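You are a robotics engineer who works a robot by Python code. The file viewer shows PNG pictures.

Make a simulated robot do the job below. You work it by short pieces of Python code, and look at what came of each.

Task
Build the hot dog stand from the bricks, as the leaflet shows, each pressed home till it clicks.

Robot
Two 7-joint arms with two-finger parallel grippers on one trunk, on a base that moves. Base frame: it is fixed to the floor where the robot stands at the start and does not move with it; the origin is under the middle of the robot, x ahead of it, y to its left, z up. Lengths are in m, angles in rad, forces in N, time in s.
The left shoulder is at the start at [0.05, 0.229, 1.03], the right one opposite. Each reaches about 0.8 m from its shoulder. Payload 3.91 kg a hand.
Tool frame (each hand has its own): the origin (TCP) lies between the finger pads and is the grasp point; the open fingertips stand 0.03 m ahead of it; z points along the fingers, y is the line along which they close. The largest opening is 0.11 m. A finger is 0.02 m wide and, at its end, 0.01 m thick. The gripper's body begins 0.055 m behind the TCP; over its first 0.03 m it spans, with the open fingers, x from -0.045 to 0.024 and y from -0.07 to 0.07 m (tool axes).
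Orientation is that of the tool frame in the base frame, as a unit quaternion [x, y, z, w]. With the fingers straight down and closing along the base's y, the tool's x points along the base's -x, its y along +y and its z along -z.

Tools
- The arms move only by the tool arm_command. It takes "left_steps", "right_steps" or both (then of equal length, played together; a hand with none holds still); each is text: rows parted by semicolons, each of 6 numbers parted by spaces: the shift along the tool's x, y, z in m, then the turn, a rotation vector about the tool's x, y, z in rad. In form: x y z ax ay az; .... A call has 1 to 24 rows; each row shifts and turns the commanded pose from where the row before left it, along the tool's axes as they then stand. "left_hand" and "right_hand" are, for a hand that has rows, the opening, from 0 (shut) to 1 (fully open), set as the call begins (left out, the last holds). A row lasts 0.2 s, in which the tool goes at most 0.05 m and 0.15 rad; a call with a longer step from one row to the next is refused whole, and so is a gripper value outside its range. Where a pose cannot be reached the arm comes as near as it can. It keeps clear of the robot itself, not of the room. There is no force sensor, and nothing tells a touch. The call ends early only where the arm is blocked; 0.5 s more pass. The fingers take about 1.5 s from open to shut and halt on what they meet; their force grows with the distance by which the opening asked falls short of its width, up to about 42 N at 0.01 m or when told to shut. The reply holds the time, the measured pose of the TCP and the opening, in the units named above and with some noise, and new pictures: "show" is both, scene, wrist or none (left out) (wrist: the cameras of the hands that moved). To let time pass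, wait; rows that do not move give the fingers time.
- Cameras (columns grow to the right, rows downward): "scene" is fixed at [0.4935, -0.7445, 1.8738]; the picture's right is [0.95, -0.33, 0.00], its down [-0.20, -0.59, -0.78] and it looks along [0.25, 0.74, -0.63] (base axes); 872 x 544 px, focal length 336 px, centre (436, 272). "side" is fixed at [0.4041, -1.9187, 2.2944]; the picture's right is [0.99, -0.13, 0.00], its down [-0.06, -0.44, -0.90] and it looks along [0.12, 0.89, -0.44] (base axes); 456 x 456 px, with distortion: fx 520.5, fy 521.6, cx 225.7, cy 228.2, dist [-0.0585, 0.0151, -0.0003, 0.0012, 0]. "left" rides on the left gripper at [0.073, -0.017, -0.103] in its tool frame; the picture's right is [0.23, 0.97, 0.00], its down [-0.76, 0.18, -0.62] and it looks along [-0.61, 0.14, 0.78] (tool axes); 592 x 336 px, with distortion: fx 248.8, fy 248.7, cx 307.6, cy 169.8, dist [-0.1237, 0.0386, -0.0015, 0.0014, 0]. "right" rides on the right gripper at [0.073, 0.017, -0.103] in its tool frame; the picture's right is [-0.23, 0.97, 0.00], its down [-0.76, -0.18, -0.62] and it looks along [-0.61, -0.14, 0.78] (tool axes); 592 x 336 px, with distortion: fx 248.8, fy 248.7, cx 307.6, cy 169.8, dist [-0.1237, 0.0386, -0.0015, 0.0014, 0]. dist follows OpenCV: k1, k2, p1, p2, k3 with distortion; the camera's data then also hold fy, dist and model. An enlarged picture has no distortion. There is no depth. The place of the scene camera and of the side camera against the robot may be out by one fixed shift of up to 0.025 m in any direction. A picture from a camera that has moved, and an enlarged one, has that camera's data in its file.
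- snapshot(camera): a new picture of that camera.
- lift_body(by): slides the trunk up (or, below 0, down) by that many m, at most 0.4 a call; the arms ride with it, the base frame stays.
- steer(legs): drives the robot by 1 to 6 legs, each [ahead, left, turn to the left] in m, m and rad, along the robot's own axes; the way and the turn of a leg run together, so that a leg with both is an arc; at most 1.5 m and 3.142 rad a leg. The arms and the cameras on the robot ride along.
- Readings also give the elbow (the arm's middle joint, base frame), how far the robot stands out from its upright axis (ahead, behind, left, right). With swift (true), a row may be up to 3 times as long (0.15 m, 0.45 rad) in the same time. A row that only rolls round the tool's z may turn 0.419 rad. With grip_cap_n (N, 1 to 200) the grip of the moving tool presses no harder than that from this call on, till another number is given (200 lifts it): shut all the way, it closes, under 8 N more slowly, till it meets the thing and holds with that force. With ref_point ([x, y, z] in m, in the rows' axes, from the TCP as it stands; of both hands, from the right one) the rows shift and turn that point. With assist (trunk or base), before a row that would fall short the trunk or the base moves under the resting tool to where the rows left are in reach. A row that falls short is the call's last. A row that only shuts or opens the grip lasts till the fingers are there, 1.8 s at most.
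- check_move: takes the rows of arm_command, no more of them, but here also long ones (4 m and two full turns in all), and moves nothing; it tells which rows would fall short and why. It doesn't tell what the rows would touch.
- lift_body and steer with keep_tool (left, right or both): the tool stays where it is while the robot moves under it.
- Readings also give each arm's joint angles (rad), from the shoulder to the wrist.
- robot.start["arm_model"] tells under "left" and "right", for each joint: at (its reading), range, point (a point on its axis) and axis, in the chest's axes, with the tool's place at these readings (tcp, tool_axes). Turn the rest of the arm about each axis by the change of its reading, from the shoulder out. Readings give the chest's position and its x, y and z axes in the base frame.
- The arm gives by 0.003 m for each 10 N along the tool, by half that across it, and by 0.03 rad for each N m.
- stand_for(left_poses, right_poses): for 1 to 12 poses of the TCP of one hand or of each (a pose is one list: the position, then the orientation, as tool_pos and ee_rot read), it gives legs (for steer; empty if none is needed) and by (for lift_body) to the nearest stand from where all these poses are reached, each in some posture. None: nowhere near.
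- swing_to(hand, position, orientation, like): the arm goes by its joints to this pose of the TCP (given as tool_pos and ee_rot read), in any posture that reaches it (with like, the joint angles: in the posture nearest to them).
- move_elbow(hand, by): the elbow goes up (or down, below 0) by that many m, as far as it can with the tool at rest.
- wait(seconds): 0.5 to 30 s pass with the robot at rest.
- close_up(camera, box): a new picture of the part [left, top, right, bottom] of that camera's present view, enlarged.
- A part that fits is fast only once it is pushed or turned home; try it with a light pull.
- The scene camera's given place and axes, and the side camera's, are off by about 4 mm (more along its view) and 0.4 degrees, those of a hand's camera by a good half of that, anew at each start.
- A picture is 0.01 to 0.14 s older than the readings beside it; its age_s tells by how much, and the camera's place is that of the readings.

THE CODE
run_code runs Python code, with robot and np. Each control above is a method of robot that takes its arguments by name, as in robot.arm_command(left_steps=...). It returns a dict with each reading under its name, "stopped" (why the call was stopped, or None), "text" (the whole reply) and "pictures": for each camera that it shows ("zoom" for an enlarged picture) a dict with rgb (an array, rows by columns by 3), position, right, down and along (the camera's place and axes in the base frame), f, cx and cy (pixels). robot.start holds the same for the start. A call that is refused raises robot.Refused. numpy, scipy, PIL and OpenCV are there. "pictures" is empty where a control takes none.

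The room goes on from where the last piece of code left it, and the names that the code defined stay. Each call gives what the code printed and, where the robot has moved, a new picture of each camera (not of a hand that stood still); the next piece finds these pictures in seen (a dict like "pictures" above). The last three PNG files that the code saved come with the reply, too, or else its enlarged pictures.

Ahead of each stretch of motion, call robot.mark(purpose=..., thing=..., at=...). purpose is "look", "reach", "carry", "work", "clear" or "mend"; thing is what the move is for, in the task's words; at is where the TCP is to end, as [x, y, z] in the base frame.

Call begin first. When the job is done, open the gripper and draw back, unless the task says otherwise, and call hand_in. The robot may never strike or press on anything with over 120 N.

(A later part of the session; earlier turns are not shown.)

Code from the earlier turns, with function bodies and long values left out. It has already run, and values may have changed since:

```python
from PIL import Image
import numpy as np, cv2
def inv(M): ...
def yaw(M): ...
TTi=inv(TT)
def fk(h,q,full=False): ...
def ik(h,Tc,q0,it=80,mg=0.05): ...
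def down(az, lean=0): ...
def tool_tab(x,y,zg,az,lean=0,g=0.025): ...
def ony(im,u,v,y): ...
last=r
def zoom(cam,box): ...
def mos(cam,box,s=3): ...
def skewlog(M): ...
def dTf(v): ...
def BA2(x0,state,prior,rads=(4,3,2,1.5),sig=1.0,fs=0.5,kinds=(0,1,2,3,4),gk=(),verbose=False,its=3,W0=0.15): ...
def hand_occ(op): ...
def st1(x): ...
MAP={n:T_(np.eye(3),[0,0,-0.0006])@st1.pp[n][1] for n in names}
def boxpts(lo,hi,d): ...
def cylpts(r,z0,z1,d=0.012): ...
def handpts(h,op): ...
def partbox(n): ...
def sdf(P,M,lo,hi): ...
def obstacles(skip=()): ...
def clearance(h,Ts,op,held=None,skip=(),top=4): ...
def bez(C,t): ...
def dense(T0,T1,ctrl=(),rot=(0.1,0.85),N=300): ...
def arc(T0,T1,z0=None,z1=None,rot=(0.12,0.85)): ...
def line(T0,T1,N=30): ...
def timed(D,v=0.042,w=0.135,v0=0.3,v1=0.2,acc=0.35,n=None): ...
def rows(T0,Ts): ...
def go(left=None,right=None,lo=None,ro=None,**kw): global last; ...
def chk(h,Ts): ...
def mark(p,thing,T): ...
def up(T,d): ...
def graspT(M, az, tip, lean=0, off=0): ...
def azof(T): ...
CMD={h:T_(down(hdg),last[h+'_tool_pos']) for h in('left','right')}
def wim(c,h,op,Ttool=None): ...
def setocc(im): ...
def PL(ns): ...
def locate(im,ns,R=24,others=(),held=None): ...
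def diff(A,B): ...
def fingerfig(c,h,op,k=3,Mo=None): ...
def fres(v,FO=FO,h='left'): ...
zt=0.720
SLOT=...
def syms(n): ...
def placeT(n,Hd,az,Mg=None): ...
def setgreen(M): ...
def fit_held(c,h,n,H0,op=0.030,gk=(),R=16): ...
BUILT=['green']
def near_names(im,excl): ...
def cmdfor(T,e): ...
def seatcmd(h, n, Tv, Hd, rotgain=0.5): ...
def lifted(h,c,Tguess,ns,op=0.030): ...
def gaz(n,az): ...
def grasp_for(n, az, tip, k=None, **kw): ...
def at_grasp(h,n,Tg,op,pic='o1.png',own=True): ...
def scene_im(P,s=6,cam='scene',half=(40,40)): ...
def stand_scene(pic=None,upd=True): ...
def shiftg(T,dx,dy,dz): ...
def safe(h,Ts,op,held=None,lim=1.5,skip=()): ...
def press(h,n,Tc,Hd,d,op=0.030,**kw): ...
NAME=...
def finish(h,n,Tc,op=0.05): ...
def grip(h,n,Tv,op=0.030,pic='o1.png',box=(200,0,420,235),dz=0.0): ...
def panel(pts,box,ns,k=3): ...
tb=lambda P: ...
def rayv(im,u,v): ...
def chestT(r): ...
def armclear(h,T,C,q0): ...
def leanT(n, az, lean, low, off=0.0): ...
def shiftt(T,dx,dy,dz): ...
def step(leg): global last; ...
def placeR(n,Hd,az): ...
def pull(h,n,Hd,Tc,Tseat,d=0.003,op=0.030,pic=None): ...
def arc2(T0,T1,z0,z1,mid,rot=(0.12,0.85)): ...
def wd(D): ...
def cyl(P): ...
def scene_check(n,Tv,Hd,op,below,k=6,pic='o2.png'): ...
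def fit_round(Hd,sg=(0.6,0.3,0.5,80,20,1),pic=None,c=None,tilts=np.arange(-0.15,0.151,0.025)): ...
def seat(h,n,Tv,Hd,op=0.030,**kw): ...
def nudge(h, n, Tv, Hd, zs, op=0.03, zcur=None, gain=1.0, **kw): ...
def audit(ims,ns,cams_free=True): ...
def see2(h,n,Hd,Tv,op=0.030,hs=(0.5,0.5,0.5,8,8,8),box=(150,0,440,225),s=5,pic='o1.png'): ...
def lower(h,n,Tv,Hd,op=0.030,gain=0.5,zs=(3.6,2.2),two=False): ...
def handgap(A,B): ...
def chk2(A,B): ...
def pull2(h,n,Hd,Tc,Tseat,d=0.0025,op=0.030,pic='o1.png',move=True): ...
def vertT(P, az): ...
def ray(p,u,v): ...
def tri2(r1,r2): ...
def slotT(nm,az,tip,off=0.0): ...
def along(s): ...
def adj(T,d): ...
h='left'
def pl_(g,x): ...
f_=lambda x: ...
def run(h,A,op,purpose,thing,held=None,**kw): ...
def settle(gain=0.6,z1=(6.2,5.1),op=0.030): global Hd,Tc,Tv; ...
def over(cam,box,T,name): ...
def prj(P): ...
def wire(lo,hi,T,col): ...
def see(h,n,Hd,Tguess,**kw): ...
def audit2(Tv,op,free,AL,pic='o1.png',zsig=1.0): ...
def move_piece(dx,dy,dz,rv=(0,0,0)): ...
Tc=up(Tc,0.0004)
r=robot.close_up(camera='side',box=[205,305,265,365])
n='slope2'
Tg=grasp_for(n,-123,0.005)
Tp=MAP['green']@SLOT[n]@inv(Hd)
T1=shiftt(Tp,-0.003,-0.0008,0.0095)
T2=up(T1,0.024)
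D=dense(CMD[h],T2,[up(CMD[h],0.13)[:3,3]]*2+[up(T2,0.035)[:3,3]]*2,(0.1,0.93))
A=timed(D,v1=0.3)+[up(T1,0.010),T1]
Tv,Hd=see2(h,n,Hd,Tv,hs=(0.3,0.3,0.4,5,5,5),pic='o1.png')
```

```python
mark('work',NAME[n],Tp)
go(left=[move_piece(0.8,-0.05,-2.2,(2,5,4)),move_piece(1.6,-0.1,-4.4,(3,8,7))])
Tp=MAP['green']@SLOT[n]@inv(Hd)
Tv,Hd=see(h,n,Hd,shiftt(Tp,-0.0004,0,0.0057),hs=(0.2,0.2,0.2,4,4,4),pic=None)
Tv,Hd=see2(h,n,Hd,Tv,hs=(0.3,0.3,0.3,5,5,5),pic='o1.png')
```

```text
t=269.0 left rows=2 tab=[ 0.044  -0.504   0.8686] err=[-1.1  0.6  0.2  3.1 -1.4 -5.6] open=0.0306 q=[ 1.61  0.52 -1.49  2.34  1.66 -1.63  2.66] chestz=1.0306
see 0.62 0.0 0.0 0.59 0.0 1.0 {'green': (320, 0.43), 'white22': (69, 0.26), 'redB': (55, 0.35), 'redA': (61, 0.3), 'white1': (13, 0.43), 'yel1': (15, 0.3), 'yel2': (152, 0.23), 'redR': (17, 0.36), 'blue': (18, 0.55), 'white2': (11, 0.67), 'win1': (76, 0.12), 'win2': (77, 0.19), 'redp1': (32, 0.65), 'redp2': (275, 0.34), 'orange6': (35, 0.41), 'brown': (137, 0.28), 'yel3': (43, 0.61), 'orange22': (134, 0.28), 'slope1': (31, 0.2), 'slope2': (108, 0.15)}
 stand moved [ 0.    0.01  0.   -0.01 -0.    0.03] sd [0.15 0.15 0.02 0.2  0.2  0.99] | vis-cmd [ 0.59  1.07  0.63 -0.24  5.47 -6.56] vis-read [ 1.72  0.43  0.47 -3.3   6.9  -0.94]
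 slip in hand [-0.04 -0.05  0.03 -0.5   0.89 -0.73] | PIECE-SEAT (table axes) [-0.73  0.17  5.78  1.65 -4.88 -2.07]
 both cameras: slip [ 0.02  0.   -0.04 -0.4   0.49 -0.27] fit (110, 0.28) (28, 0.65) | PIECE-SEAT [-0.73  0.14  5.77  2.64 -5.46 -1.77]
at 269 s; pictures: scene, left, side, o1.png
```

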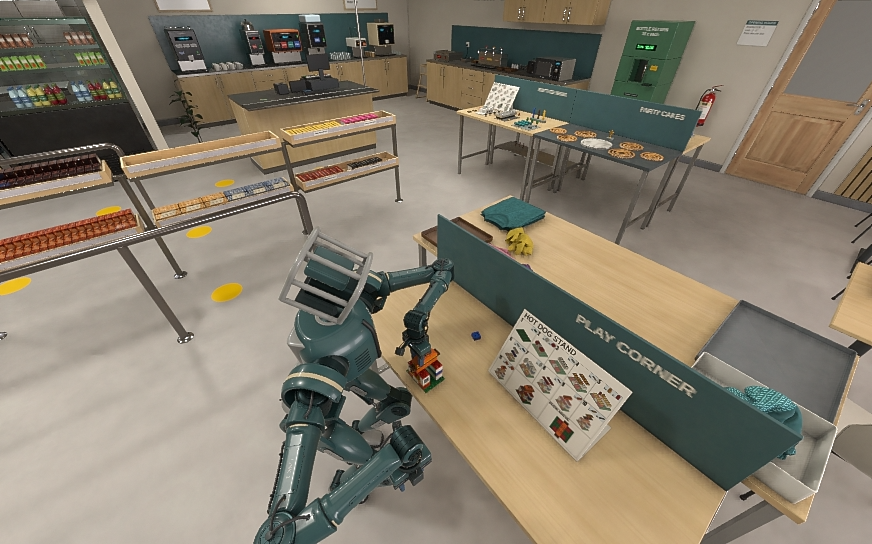

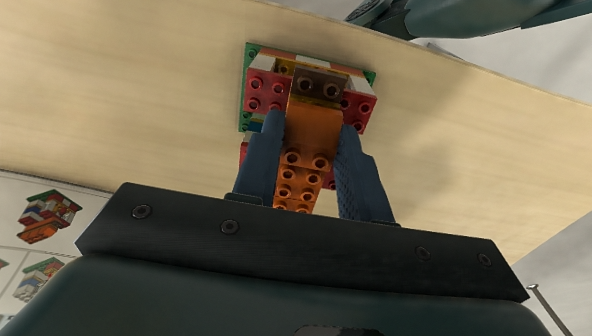

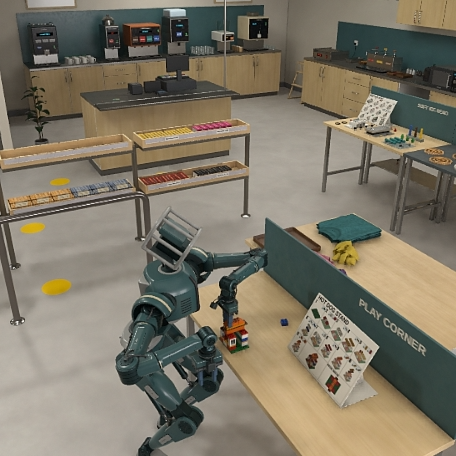

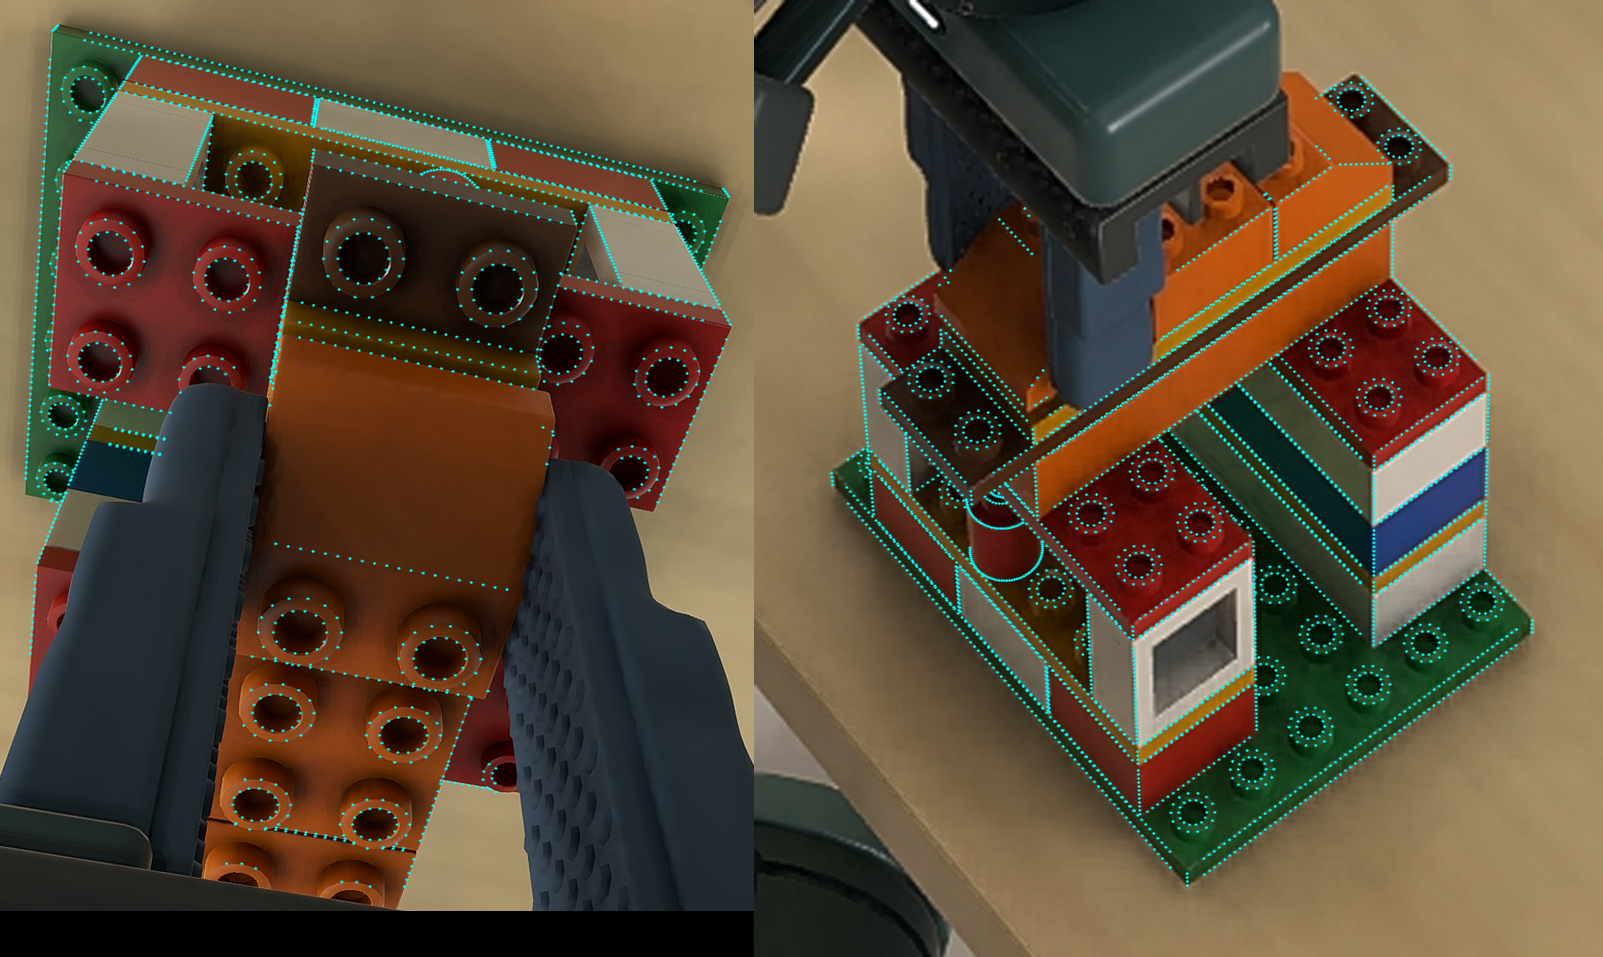

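```python
go(left=[move_piece(0.75,-0.05,-0.7)])
Tv,Hd=see(h,n,Hd,up(Tp,0.005),hs=(0.2,0.2,0.2,4,4,4),pic=None)
Tv,Hd=see2(h,n,Hd,Tv,hs=(0.3,0.3,0.3,5,5,5),pic=None)
if np.hypot(*see.e[:2])<0.55:
    Tc,Tv,Hd=lower(h,n,Tv,Hd,gain=0.5,zs=(3.8,2.4),two=True)
r=robot.close_up(camera='side',box=[205,305,265,365]);Image.fromarray(r['pictures']['zoom']['rgb']).resize((900,900),Image.LANCZOS).save('o3.png')
```

```text
t=269.4 left rows=1 tab=[ 0.0439 -0.504   0.8686] err=[-2.   0.7  0.9  3.1 -1.4 -5.6] open=0.0306 q=[ 1.61  0.52 -1.49  2.33  1.66 -1.63  2.66] chestz=1.0307
see 0.62 0.0 -2.0 0.6 0.0 1.0 {'green': (313, 0.42), 'white22': (69, 0.28), 'redB': (55, 0.35), 'redA': (61, 0.28), 'white1': (13, 0.59), 'yel1': (16, 0.24), 'yel2': (155, 0.23), 'redR': (15, 0.43), 'blue': (19, 0.42), 'white2': (12, 0.72), 'win1': (75, 0.14), 'win2': (77, 0.2), 'redp1': (34, 0.66), 'redp2': (283, 0.37), 'orange6': (36, 0.46), 'brown': (124, 0.27), 'yel3': (45, 0.56), 'orange22': (129, 0.21), 'slope1': (31, 0.14), 'slope2': (108, 0.14)}
 stand moved [-0.    0.01  0.   -0.01 -0.    0.02] sd [0.15 0.15 0.02 0.2  0.2  0.99] | vis-cmd [ 0.56  0.81  1.1  -0.71  5.42 -6.47] vis-read [ 2.54  0.09  0.24 -3.78  6.85 -0.85]
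 slip in hand [-0.03 -0.01  0.04 -0.02  0.72  0.19] | PIECE-SEAT (table axes) [ 0.   -0.16  5.56  1.62 -6.13 -2.06]
 both cameras: slip [ 0.04  0.09 -0.01  1.03  0.52  1.29] fit (113, 0.24) (33, 0.56) | PIECE-SEAT [-0.03 -0.27  5.59  1.12 -6.95 -0.35]
t=270.0 left rows=2 tab=[ 0.0455 -0.5031  0.8671] err=[-0.4  1.5  2.5  3.1 -1.4 -5.6] open=0.0306 q=[ 1.6   0.52 -1.49  2.34  1.65 -1.63  2.65] chestz=1.0307
see 0.62 0.0 -2.0 0.59 0.0 1.0 {'green': (327, 0.42), 'white22': (69, 0.26), 'redB': (55, 0.31), 'redA': (61, 0.23), 'white1': (12, 0.67), 'yel1': (15, 0.28), 'yel2': (153, 0.22), 'redR': (16, 0.43), 'blue': (19, 0.42), 'white2': (13, 0.6), 'win1': (75, 0.11), 'win2': (77, 0.15), 'redp1': (37, 0.61), 'redp2': (279, 0.34), 'orange6': (35, 0.42), 'brown': (124, 0.24), 'yel3': (34, 0.54), 'orange22': (127, 0.29), 'slope1': (25, 0.23), 'slope2': (107, 0.16)}
 stand moved [-0.    0.01  0.   -0.01 -0.   -0.04] sd [0.15 0.15 0.02 0.2  0.2  0.99] | vis-cmd [ 0.56  0.89  2.31 -0.77  5.44 -3.53] vis-read [ 0.94 -0.6  -0.24 -3.84  6.87  2.09]
 slip in hand [-0.04 -0.05  0.03 -0.2   0.46 -0.49] | PIECE-SEAT (table axes) [-0.    0.02  3.61  0.75 -7.1   1.71]
 both cameras: slip [-0.   -0.   -0.    0.57  0.24  0.17] fit (108, 0.27) (31, 0.51) | PIECE-SEAT [-0.02 -0.06  3.61  0.54 -6.99  2.79]
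at 270 s; pictures: scene, side, o3.png
```

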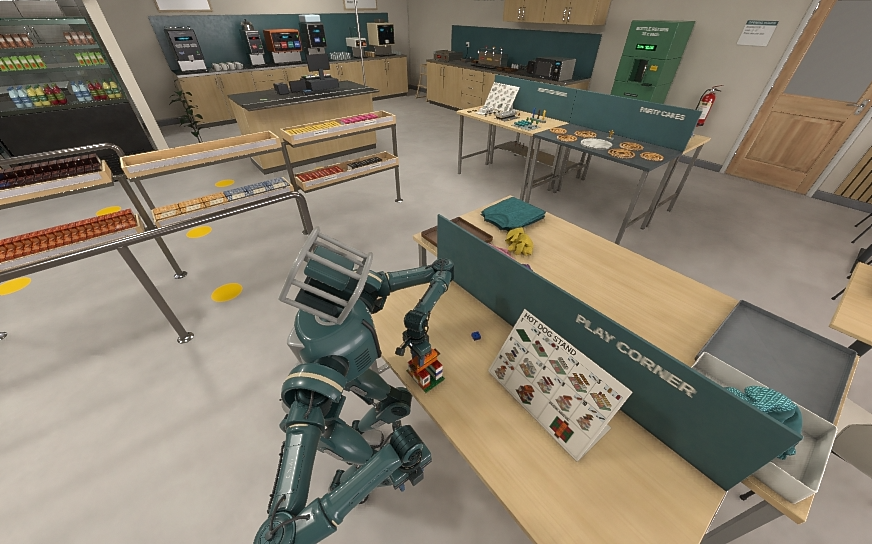

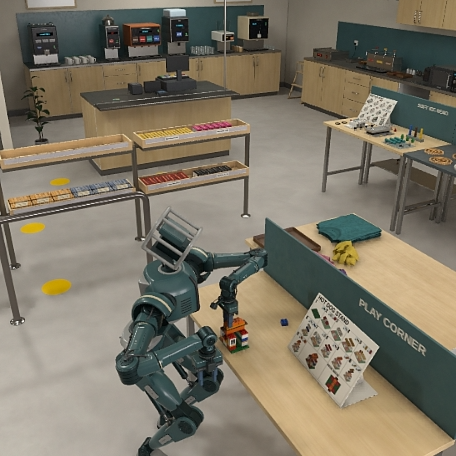

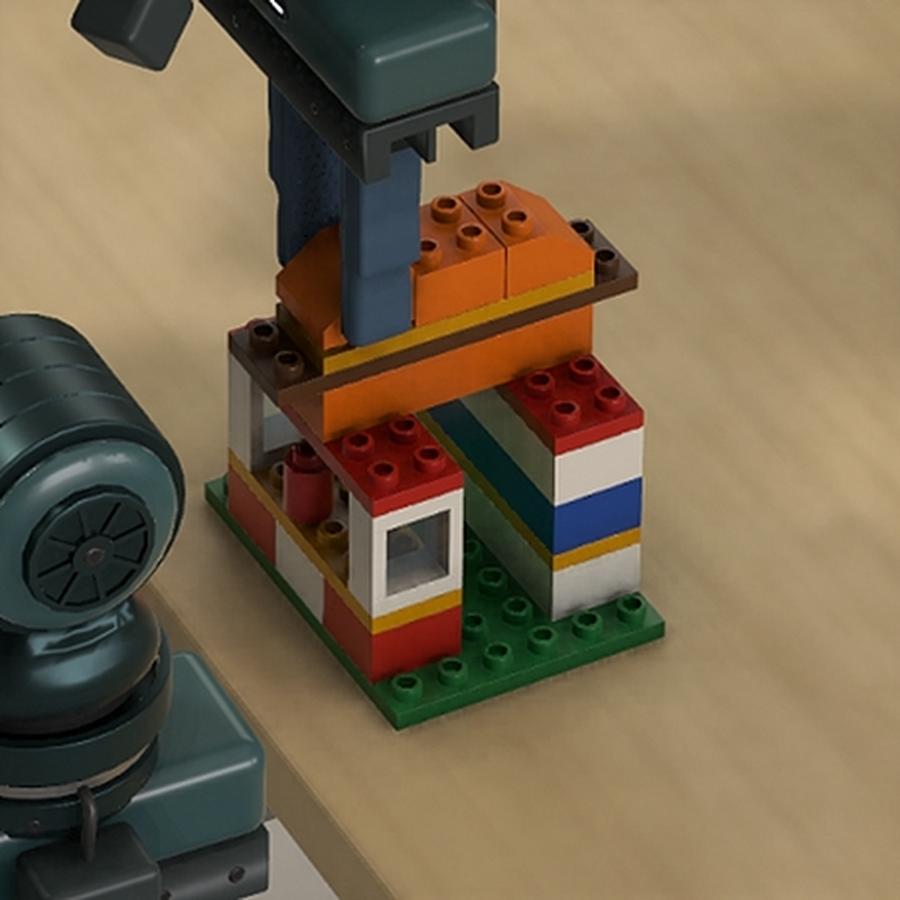

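```python
Tc=up(Tc,0.0005)
Tv,Hd=press(h,n,Tc,Hd,0.008,pic=None)
Tv,Hd=see2(h,n,Hd,Tv,hs=(0.4,0.4,0.4,8,8,8),pic='o2.png')
if see.e[2]<0.7:
    Tseat=Tv.copy();z0r=last['left_tool_pos'][2];e=pull2(h,n,Hd,Tc,Tseat,d=0.0035);print(pull2.ok,'reading rose',last['left_tool_pos'][2]-z0r)
r=robot.close_up(camera='side',box=[205,305,265,365]);Image.fromarray(r['pictures']['zoom']['rgb']).resize((900,900),Image.LANCZOS).save('o3.png')
```

```text
t=271.0 left rows=3 tab=[ 0.045  -0.5039  0.8626] err=[-0.9  0.7  7.9 -2.8 -0.4 -7.6] open=0.0306 q=[ 1.59  0.52 -1.5   2.34  1.63 -1.62  2.65] chestz=1.031
see 0.61 2.0 0.0 0.56 0.0 0.0 {'green': (312, 0.42), 'white22': (69, 0.3), 'redB': (54, 0.45), 'redA': (64, 0.27), 'white1': (12, 0.62), 'yel1': (15, 0.34), 'yel2': (154, 0.21), 'redR': (16, 0.33), 'blue': (11, 0.64), 'white2': (9, 0.83), 'win1': (76, 0.16), 'win2': (78, 0.19), 'redp1': (19, 0.69), 'redp2': (269, 0.31), 'orange6': (32, 0.44), 'brown': (139, 0.33), 'yel3': (52, 0.54), 'orange22': (150, 0.37), 'slope1': (11, 1.19), 'slope2': (108, 0.26)}
 stand moved [ 0.01  0.    0.   -0.01  0.01  0.  ] sd [0.15 0.15 0.02 0.2  0.2  0.99] | vis-cmd [ 0.62  1.07  8.7  -7.36  7.24 -3.86] vis-read [ 1.5   0.35  0.75 -4.51  7.7   3.74]
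 slip in hand [-0.01  0.01 -0.03  1.22 -1.3  -0.04] | PIECE-SEAT (table axes) [-0.03 -0.09  0.03 -7.85 -3.79  2.03]
 both cameras: slip [-0.03 -0.   -0.02  0.02  1.1  -0.45] fit (110, 0.34) (17, 0.76) | PIECE-SEAT [-0.01 -0.12  0.07 -7.52 -5.17  1.88]
t=271.9 left rows=3 tab=[ 0.0434 -0.5038  0.8656] err=[-2.6  0.8 -0.6  5.4  0.2 -5.6] open=0.0306 q=[ 1.6   0.52 -1.49  2.33  1.65 -1.63  2.66] chestz=1.0298
PULL: stand shift in picture 0.62 0.0 0.0 [0.03 0.33 0.08 3.16 0.01 0.66] piece-seat [-0.   -0.08  0.09 -8.75 -0.63  1.22] slip [ 0.01  0.02 -0.01  1.15 -1.39  0.02] {(0, 0): (309, 0.48), (0, 1): (69, 0.24), (0, 2): (54, 0.36), (0, 3): (62, 0.28), (0, 4): (12, 0.59), (0, 5): (10, 0.23), (0, 6): (150, 0.18), (0, 8): (18, 0.44), (0, 9): (12, 0.72), (0, 10): (10, 0.74), (0, 11): (75, 0.16), (0, 12): (77, 0.18), (0, 13): (29, 0.67), (0, 14): (273, 0.3), (0, 15): (31, 0.45), (0, 16): (140, 0.31), (0, 17): (46, 0.59), (0, 18): (135, 0.33), (0, 19): (9, 1.25), (0, 20): (107, 0.3)}
lift [   nan -0.002] {} hand vs seated [-0.  0. -2.  0. -0. -0.] vis-cmd [ 0.6   1.03 -4.74 -7.04  6.96 -3.56]
True reading rose 0.0030000000000000027
at 272 s; pictures: scene, side, o2.png, o1.png, o3.png
```

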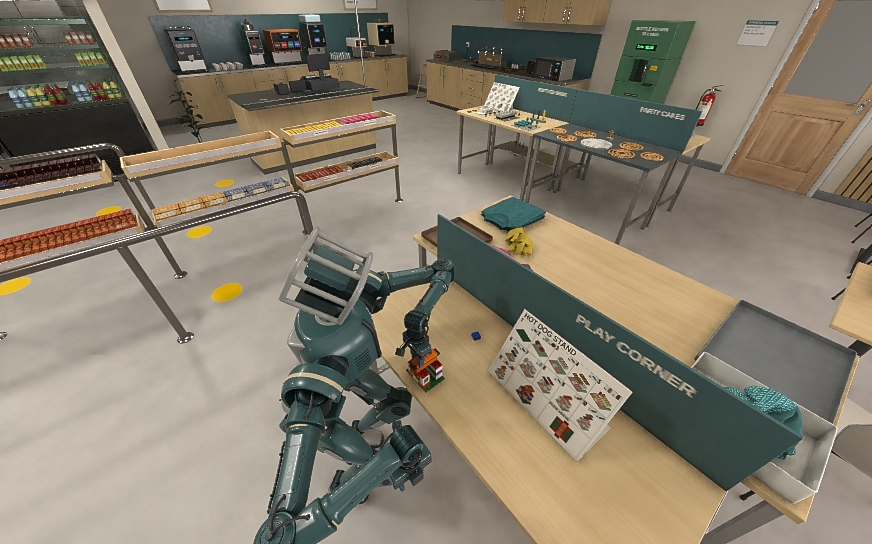

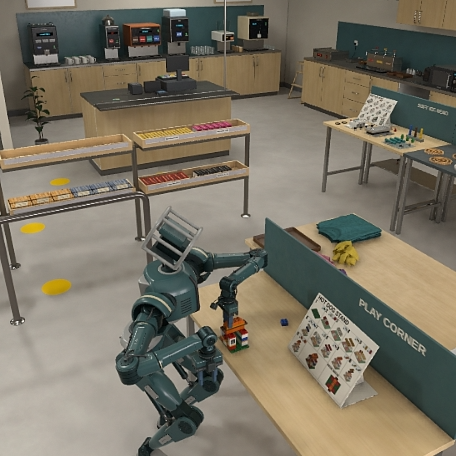

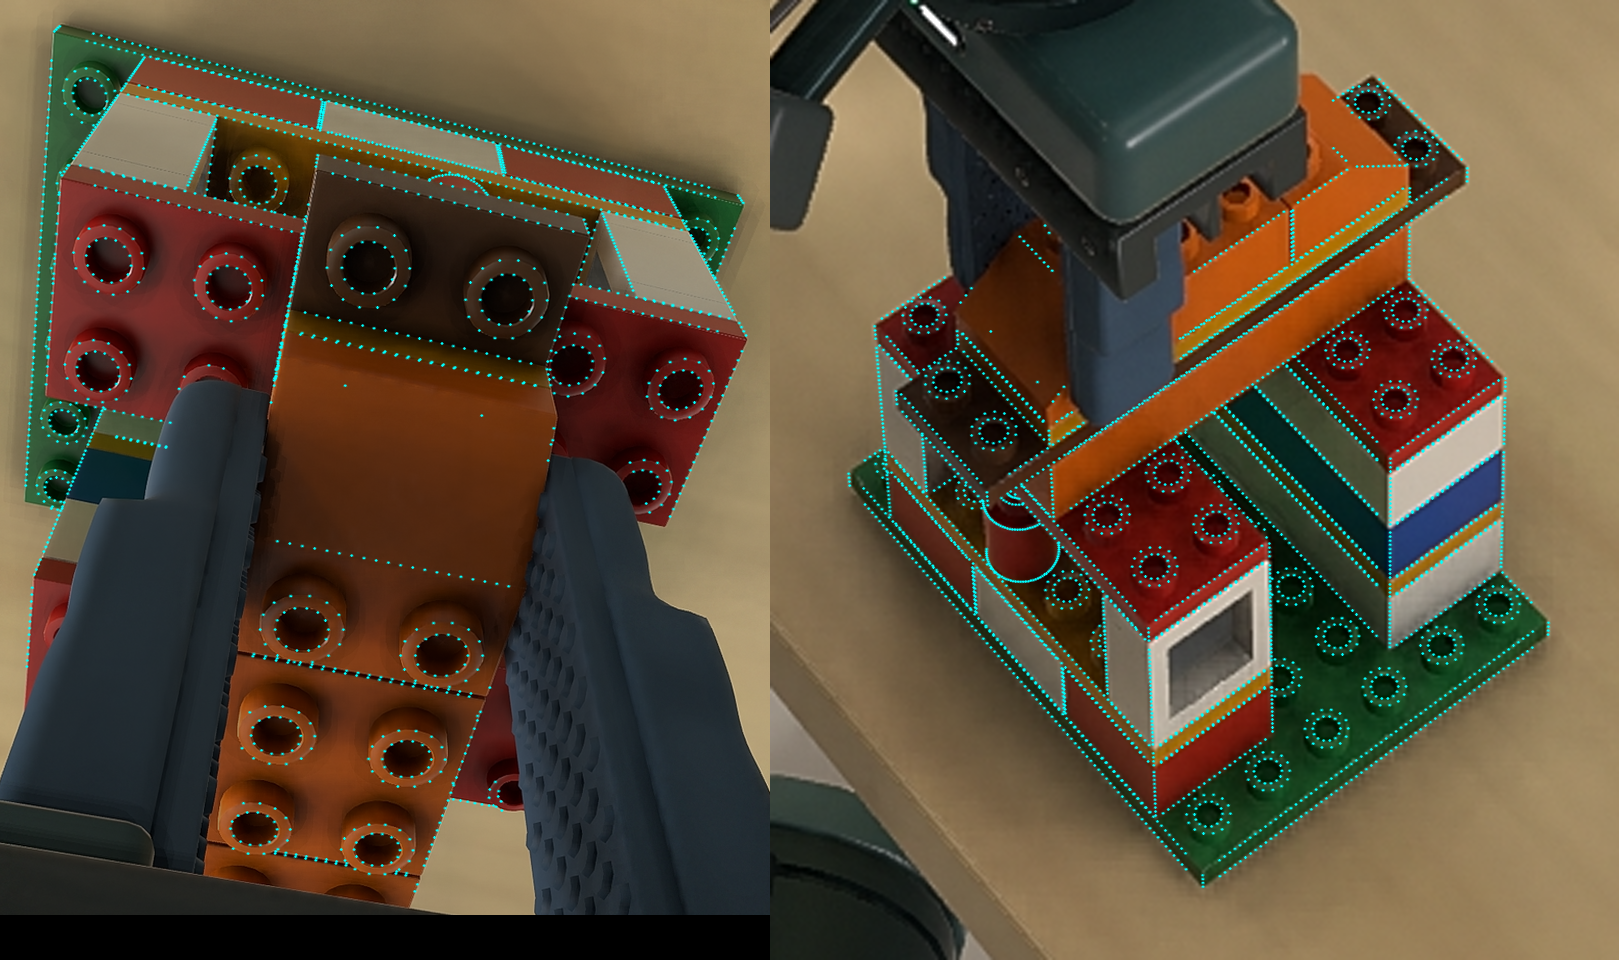

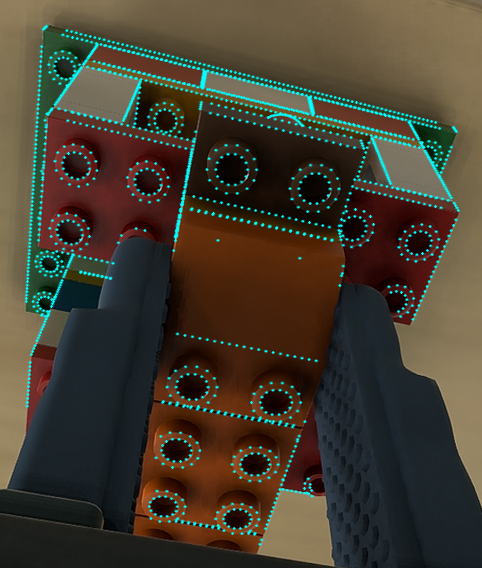

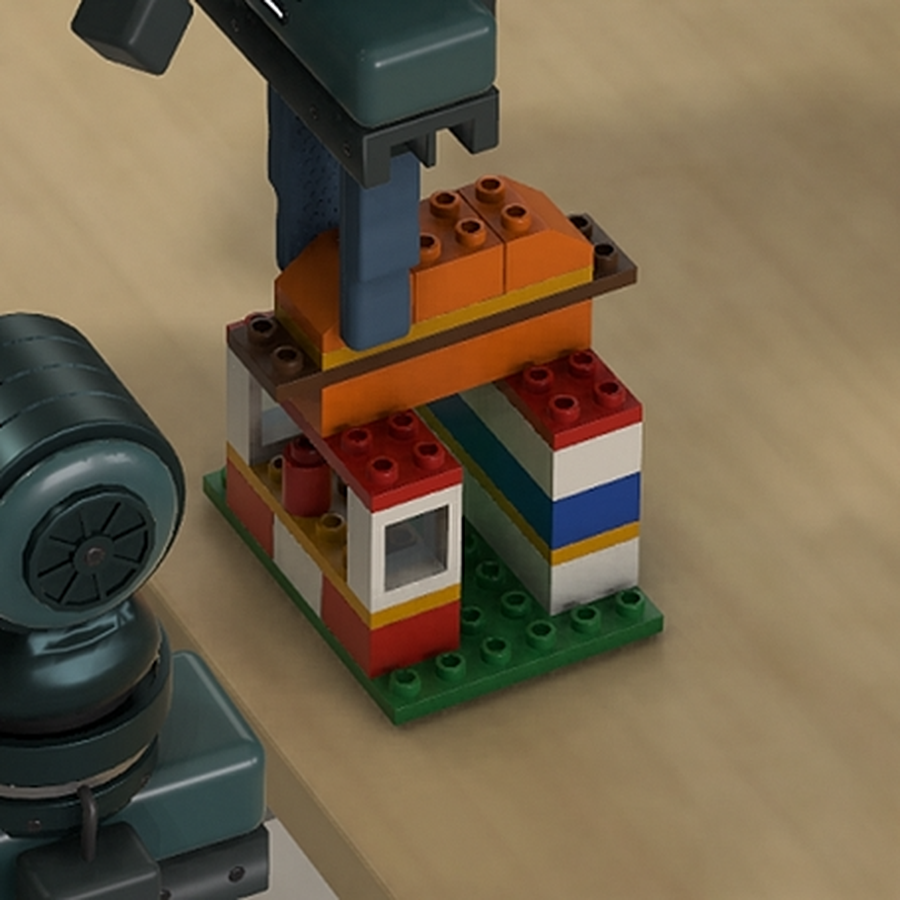

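```python
finish(h,n,Tc,op=0.05)
Te=vertT([0.19,-0.33,0.95],-10)
D=dense(CMD[h],Te,[up(CMD[h],0.085)[:3,3]]*2,(0.35,0.95));A=timed(D);print(np.round(wd(A),3),clearance(h,D[::5],0.11,top=4),clearance(h,D[::5],0.05,top=4))
B=[CMD['right']]*len(A)
if chk2(A,B):
    mark('clear','hot dog stand',Te);go(left=A,right=B,lo=0.11,ro=0.11)
stand_scene('o1.png')
r=robot.close_up(camera='side',box=[205,305,265,365]);Image.fromarray(r['pictures']['zoom']['rgb']).resize((1000,1000),Image.LANCZOS).save('o2.png')
r=robot.close_up(camera='scene',box=[395,342,461,396]);Image.fromarray(r['pictures']['zoom']['rgb']).resize((1744,1088),Image.LANCZOS).save('o3.png')
```

```text
t=272.4 left rows=1 tab=[ 0.0442 -0.5037  0.8631] err=[-1.7  0.9  0.4  1.8  2.9 -7.6] open=0.0306 q=[ 1.59  0.52 -1.5   2.34  1.64 -1.62  2.66] chestz=1.03
t=273.2 left rows=1 tab=[ 0.0444 -0.5038  0.8628] err=[-1.5  0.7  0.1  1.8  2.9 -7.6] open=0.0495 q=[ 1.59  0.52 -1.5   2.34  1.64 -1.62  2.65] chestz=1.03
[0.278 0.281 0.274 0.258 0.244 0.234 0.23  0.23  0.231 0.233] [(('finger', 'redp2'), (32.0, 0)), (('finger', 'win2'), (38.3, 0)), (('finger', 'slope2'), (38.3, 0)), (('finger', 'yel3'), (38.3, 0))] [(('finger', 'slope2'), (8.3, 0)), (('finger', 'yel3'), (8.3, 0)), (('finger', 'brown'), (10.2, 0)), (('finger', 'orange22'), (10.4, 0))]
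every row is in reach | hands apart 0.209
t=276.3 left rows=10 tab=[ 0.189  -0.3284  0.9496] err=[-1.   1.6 -0.4  1.   3.9 -0.2] open=0.1097 q=[ 1.62  1.48 -1.1   2.48  2.   -1.88  1.72] chestz=1.0299
t=276.3 right rows=10 tab=[-0.212  -0.8188  0.8928] err=[-0.5  0.5  1.7  1.7  1.1 -0. ] open=0.11 q=[ 1.36  1.41 -1.16  2.23 -1.46  1.76 -1.53] chestz=1.0299
stand by scene camera [ 0.48 -0.22 -0.78] {'green': (385, 0.28), 'white22': (64, 0.27), 'redB': (117, 0.18), 'redA': (64, 0.35), 'white1': (156, 0.22), 'yel1': (127, 0.36), 'yel2': (193, 0.24), 'redR': (68, 0.7), 'blue': (134, 0.29), 'white2': (117, 0.47), 'win1': (136, 0.22), 'win2': (58, 0.27), 'redp1': (185, 0.39), 'redp2': (236, 0.24), 'orange6': (157, 0.29), 'brown': (303, 0.23), 'yel3': (169, 0.42), 'orange22': (147, 0.52), 'slope1': (118, 0.47), 'slope2': (116, 0.59)}
at 276 s; pictures: scene, right, left, side, o1.png, o2.png, o3.png
```

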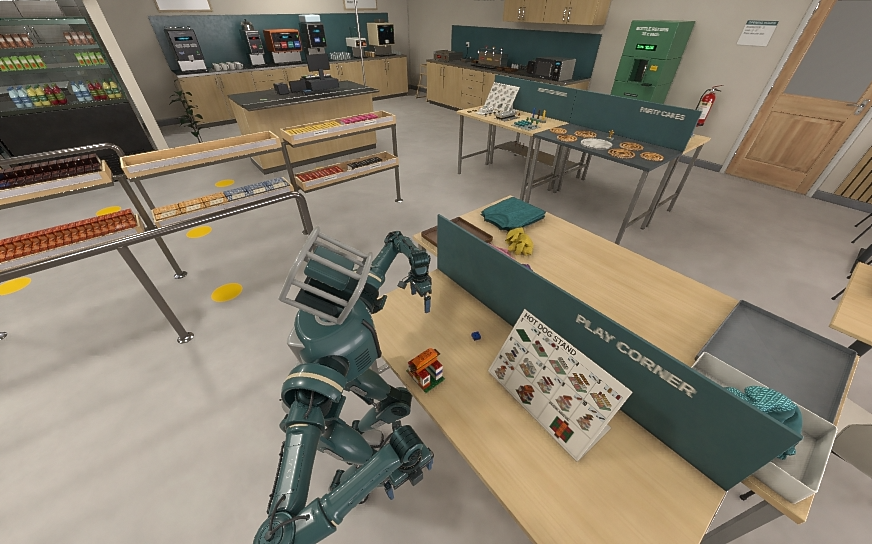

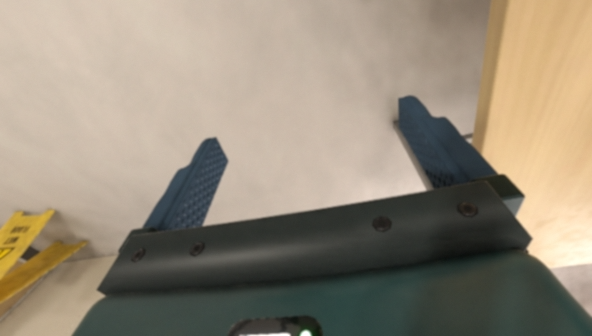

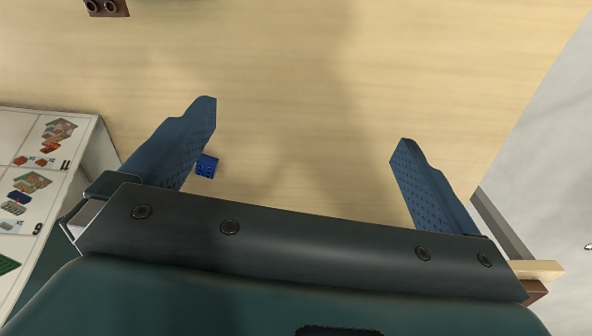

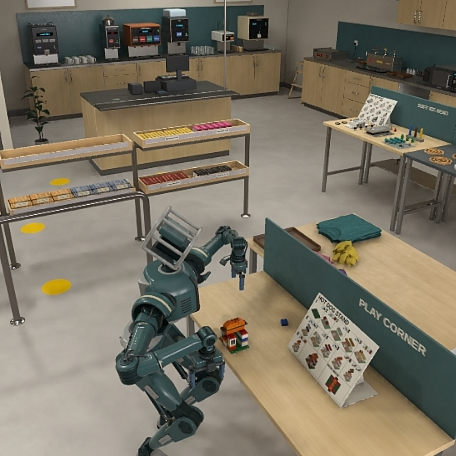

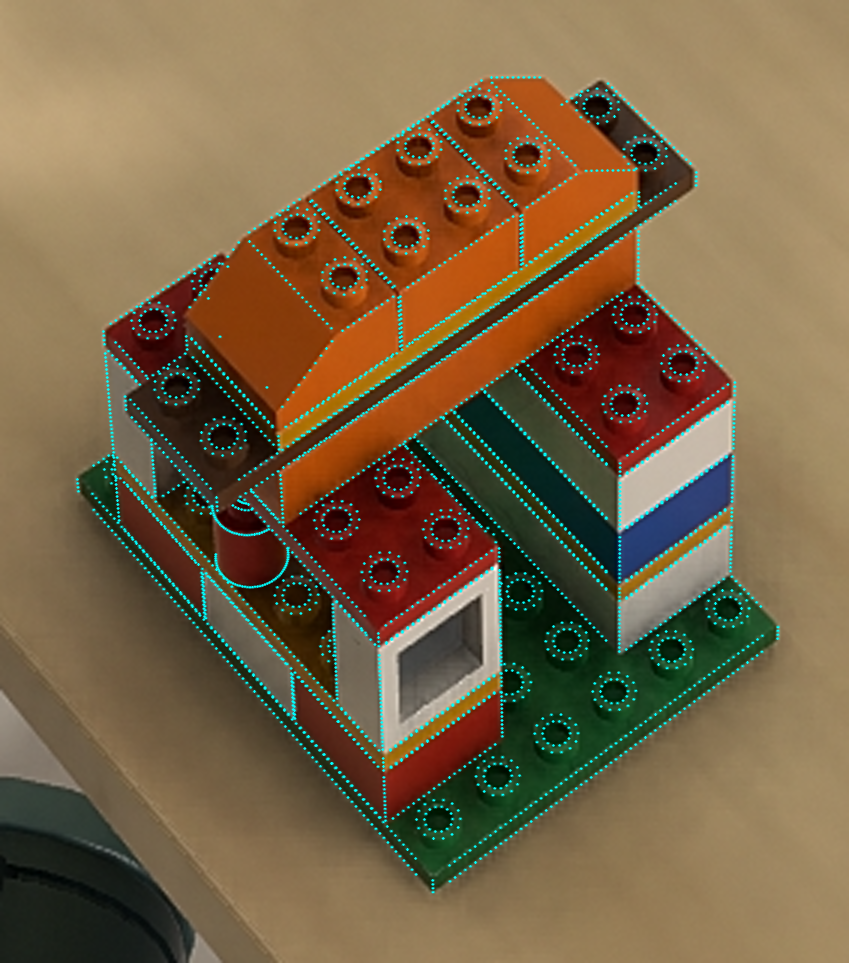

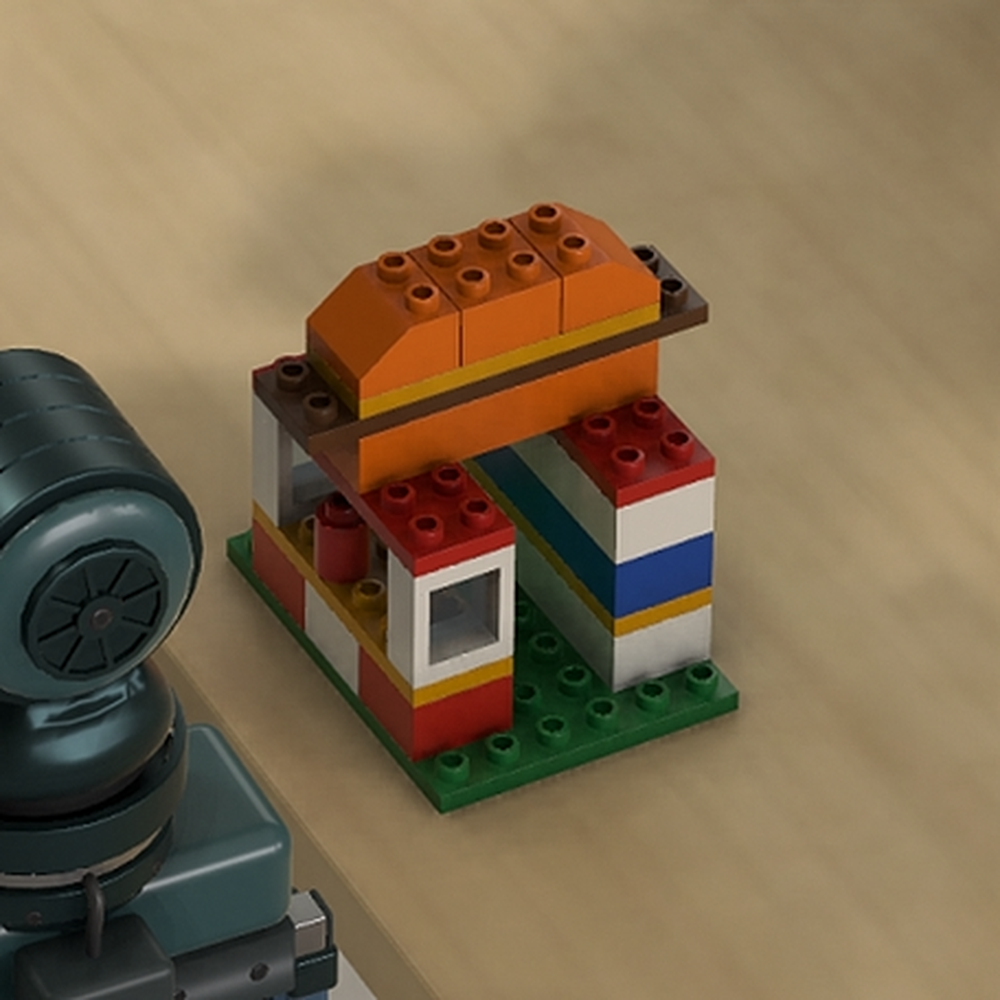

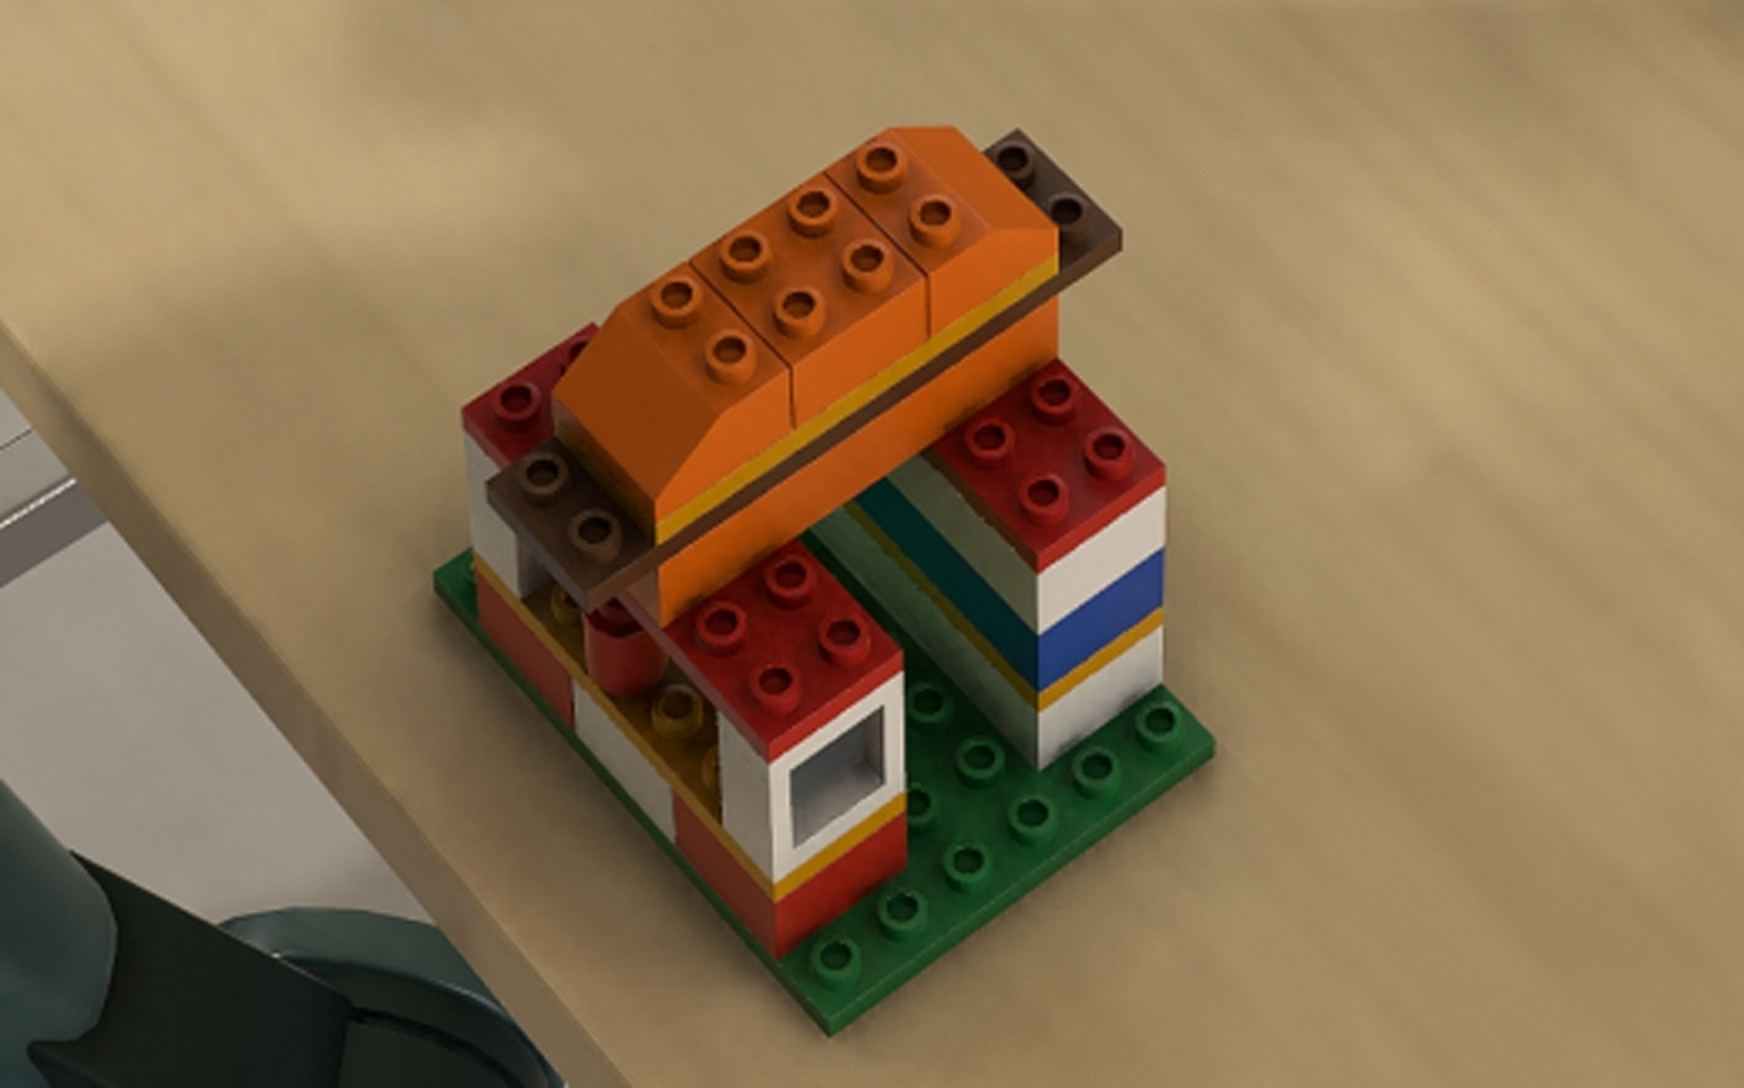

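```python
a=robot.start['pictures']['scene']['rgb'].astype(float);b=robot.snapshot(camera='scene')['pictures']['scene']['rgb'].astype(float)
b2=b*(a.mean()/b.mean());d=np.abs(a-b2).max(2)
I=np.hstack([a[180:544,340:872],b[180:544,340:872],np.repeat(np.clip(d[180:544,340:872]*3,0,255)[...,None],3,2)]).astype(np.uint8)
Image.fromarray(I).resize((I.shape[1]*5//4,I.shape[0]*5//4),Image.LANCZOS).save('o1.png');print(len(BUILT),BUILT,np.round(tb(MAP['green'][:3,3]),4))
```

```text
21 ['green', 'white22', 'redB', 'redA', 'white1', 'yel1', 'yel2', 'yelR', 'redR', 'blue', 'white2', 'win1', 'win2', 'redp1', 'redp2', 'orange6', 'brown', 'yel3', 'orange22', 'slope1', 'slope2'] [ 0.0784 -0.5039  0.72  ]
at 276 s; pictures: o1.png
```

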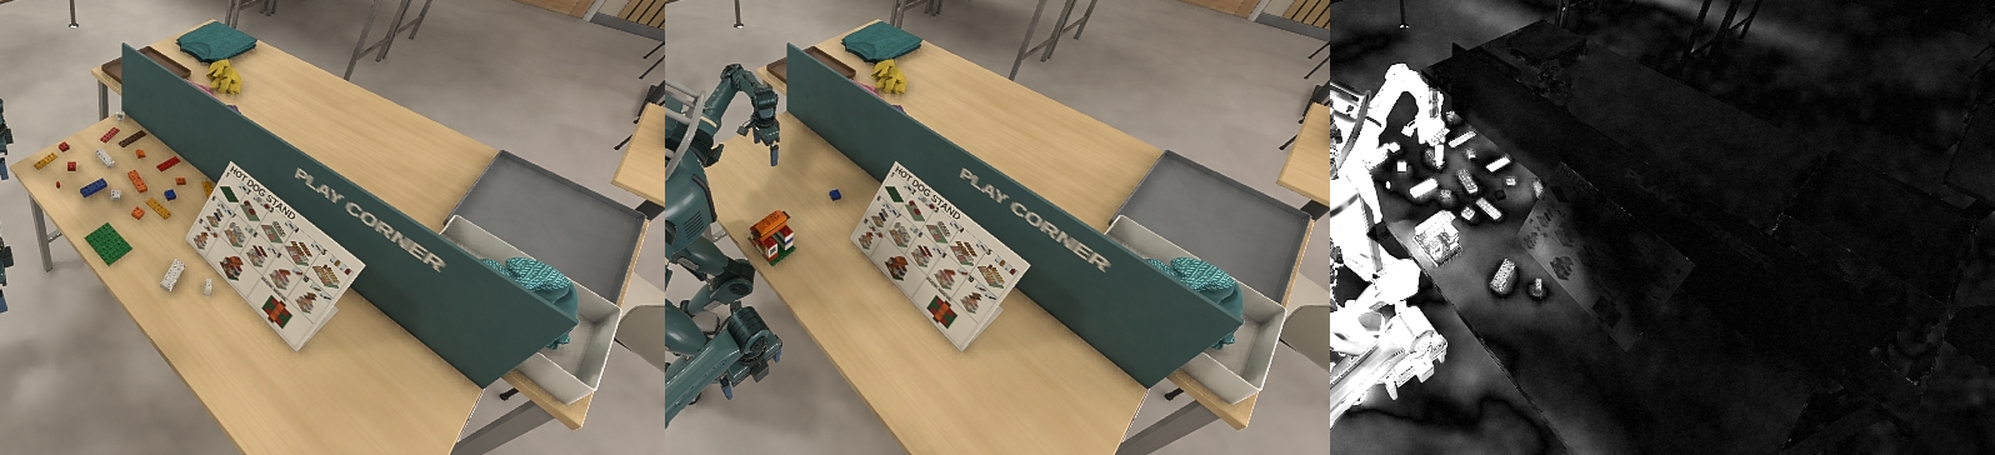

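Request:
hand_in()

```text
Handed in.
```

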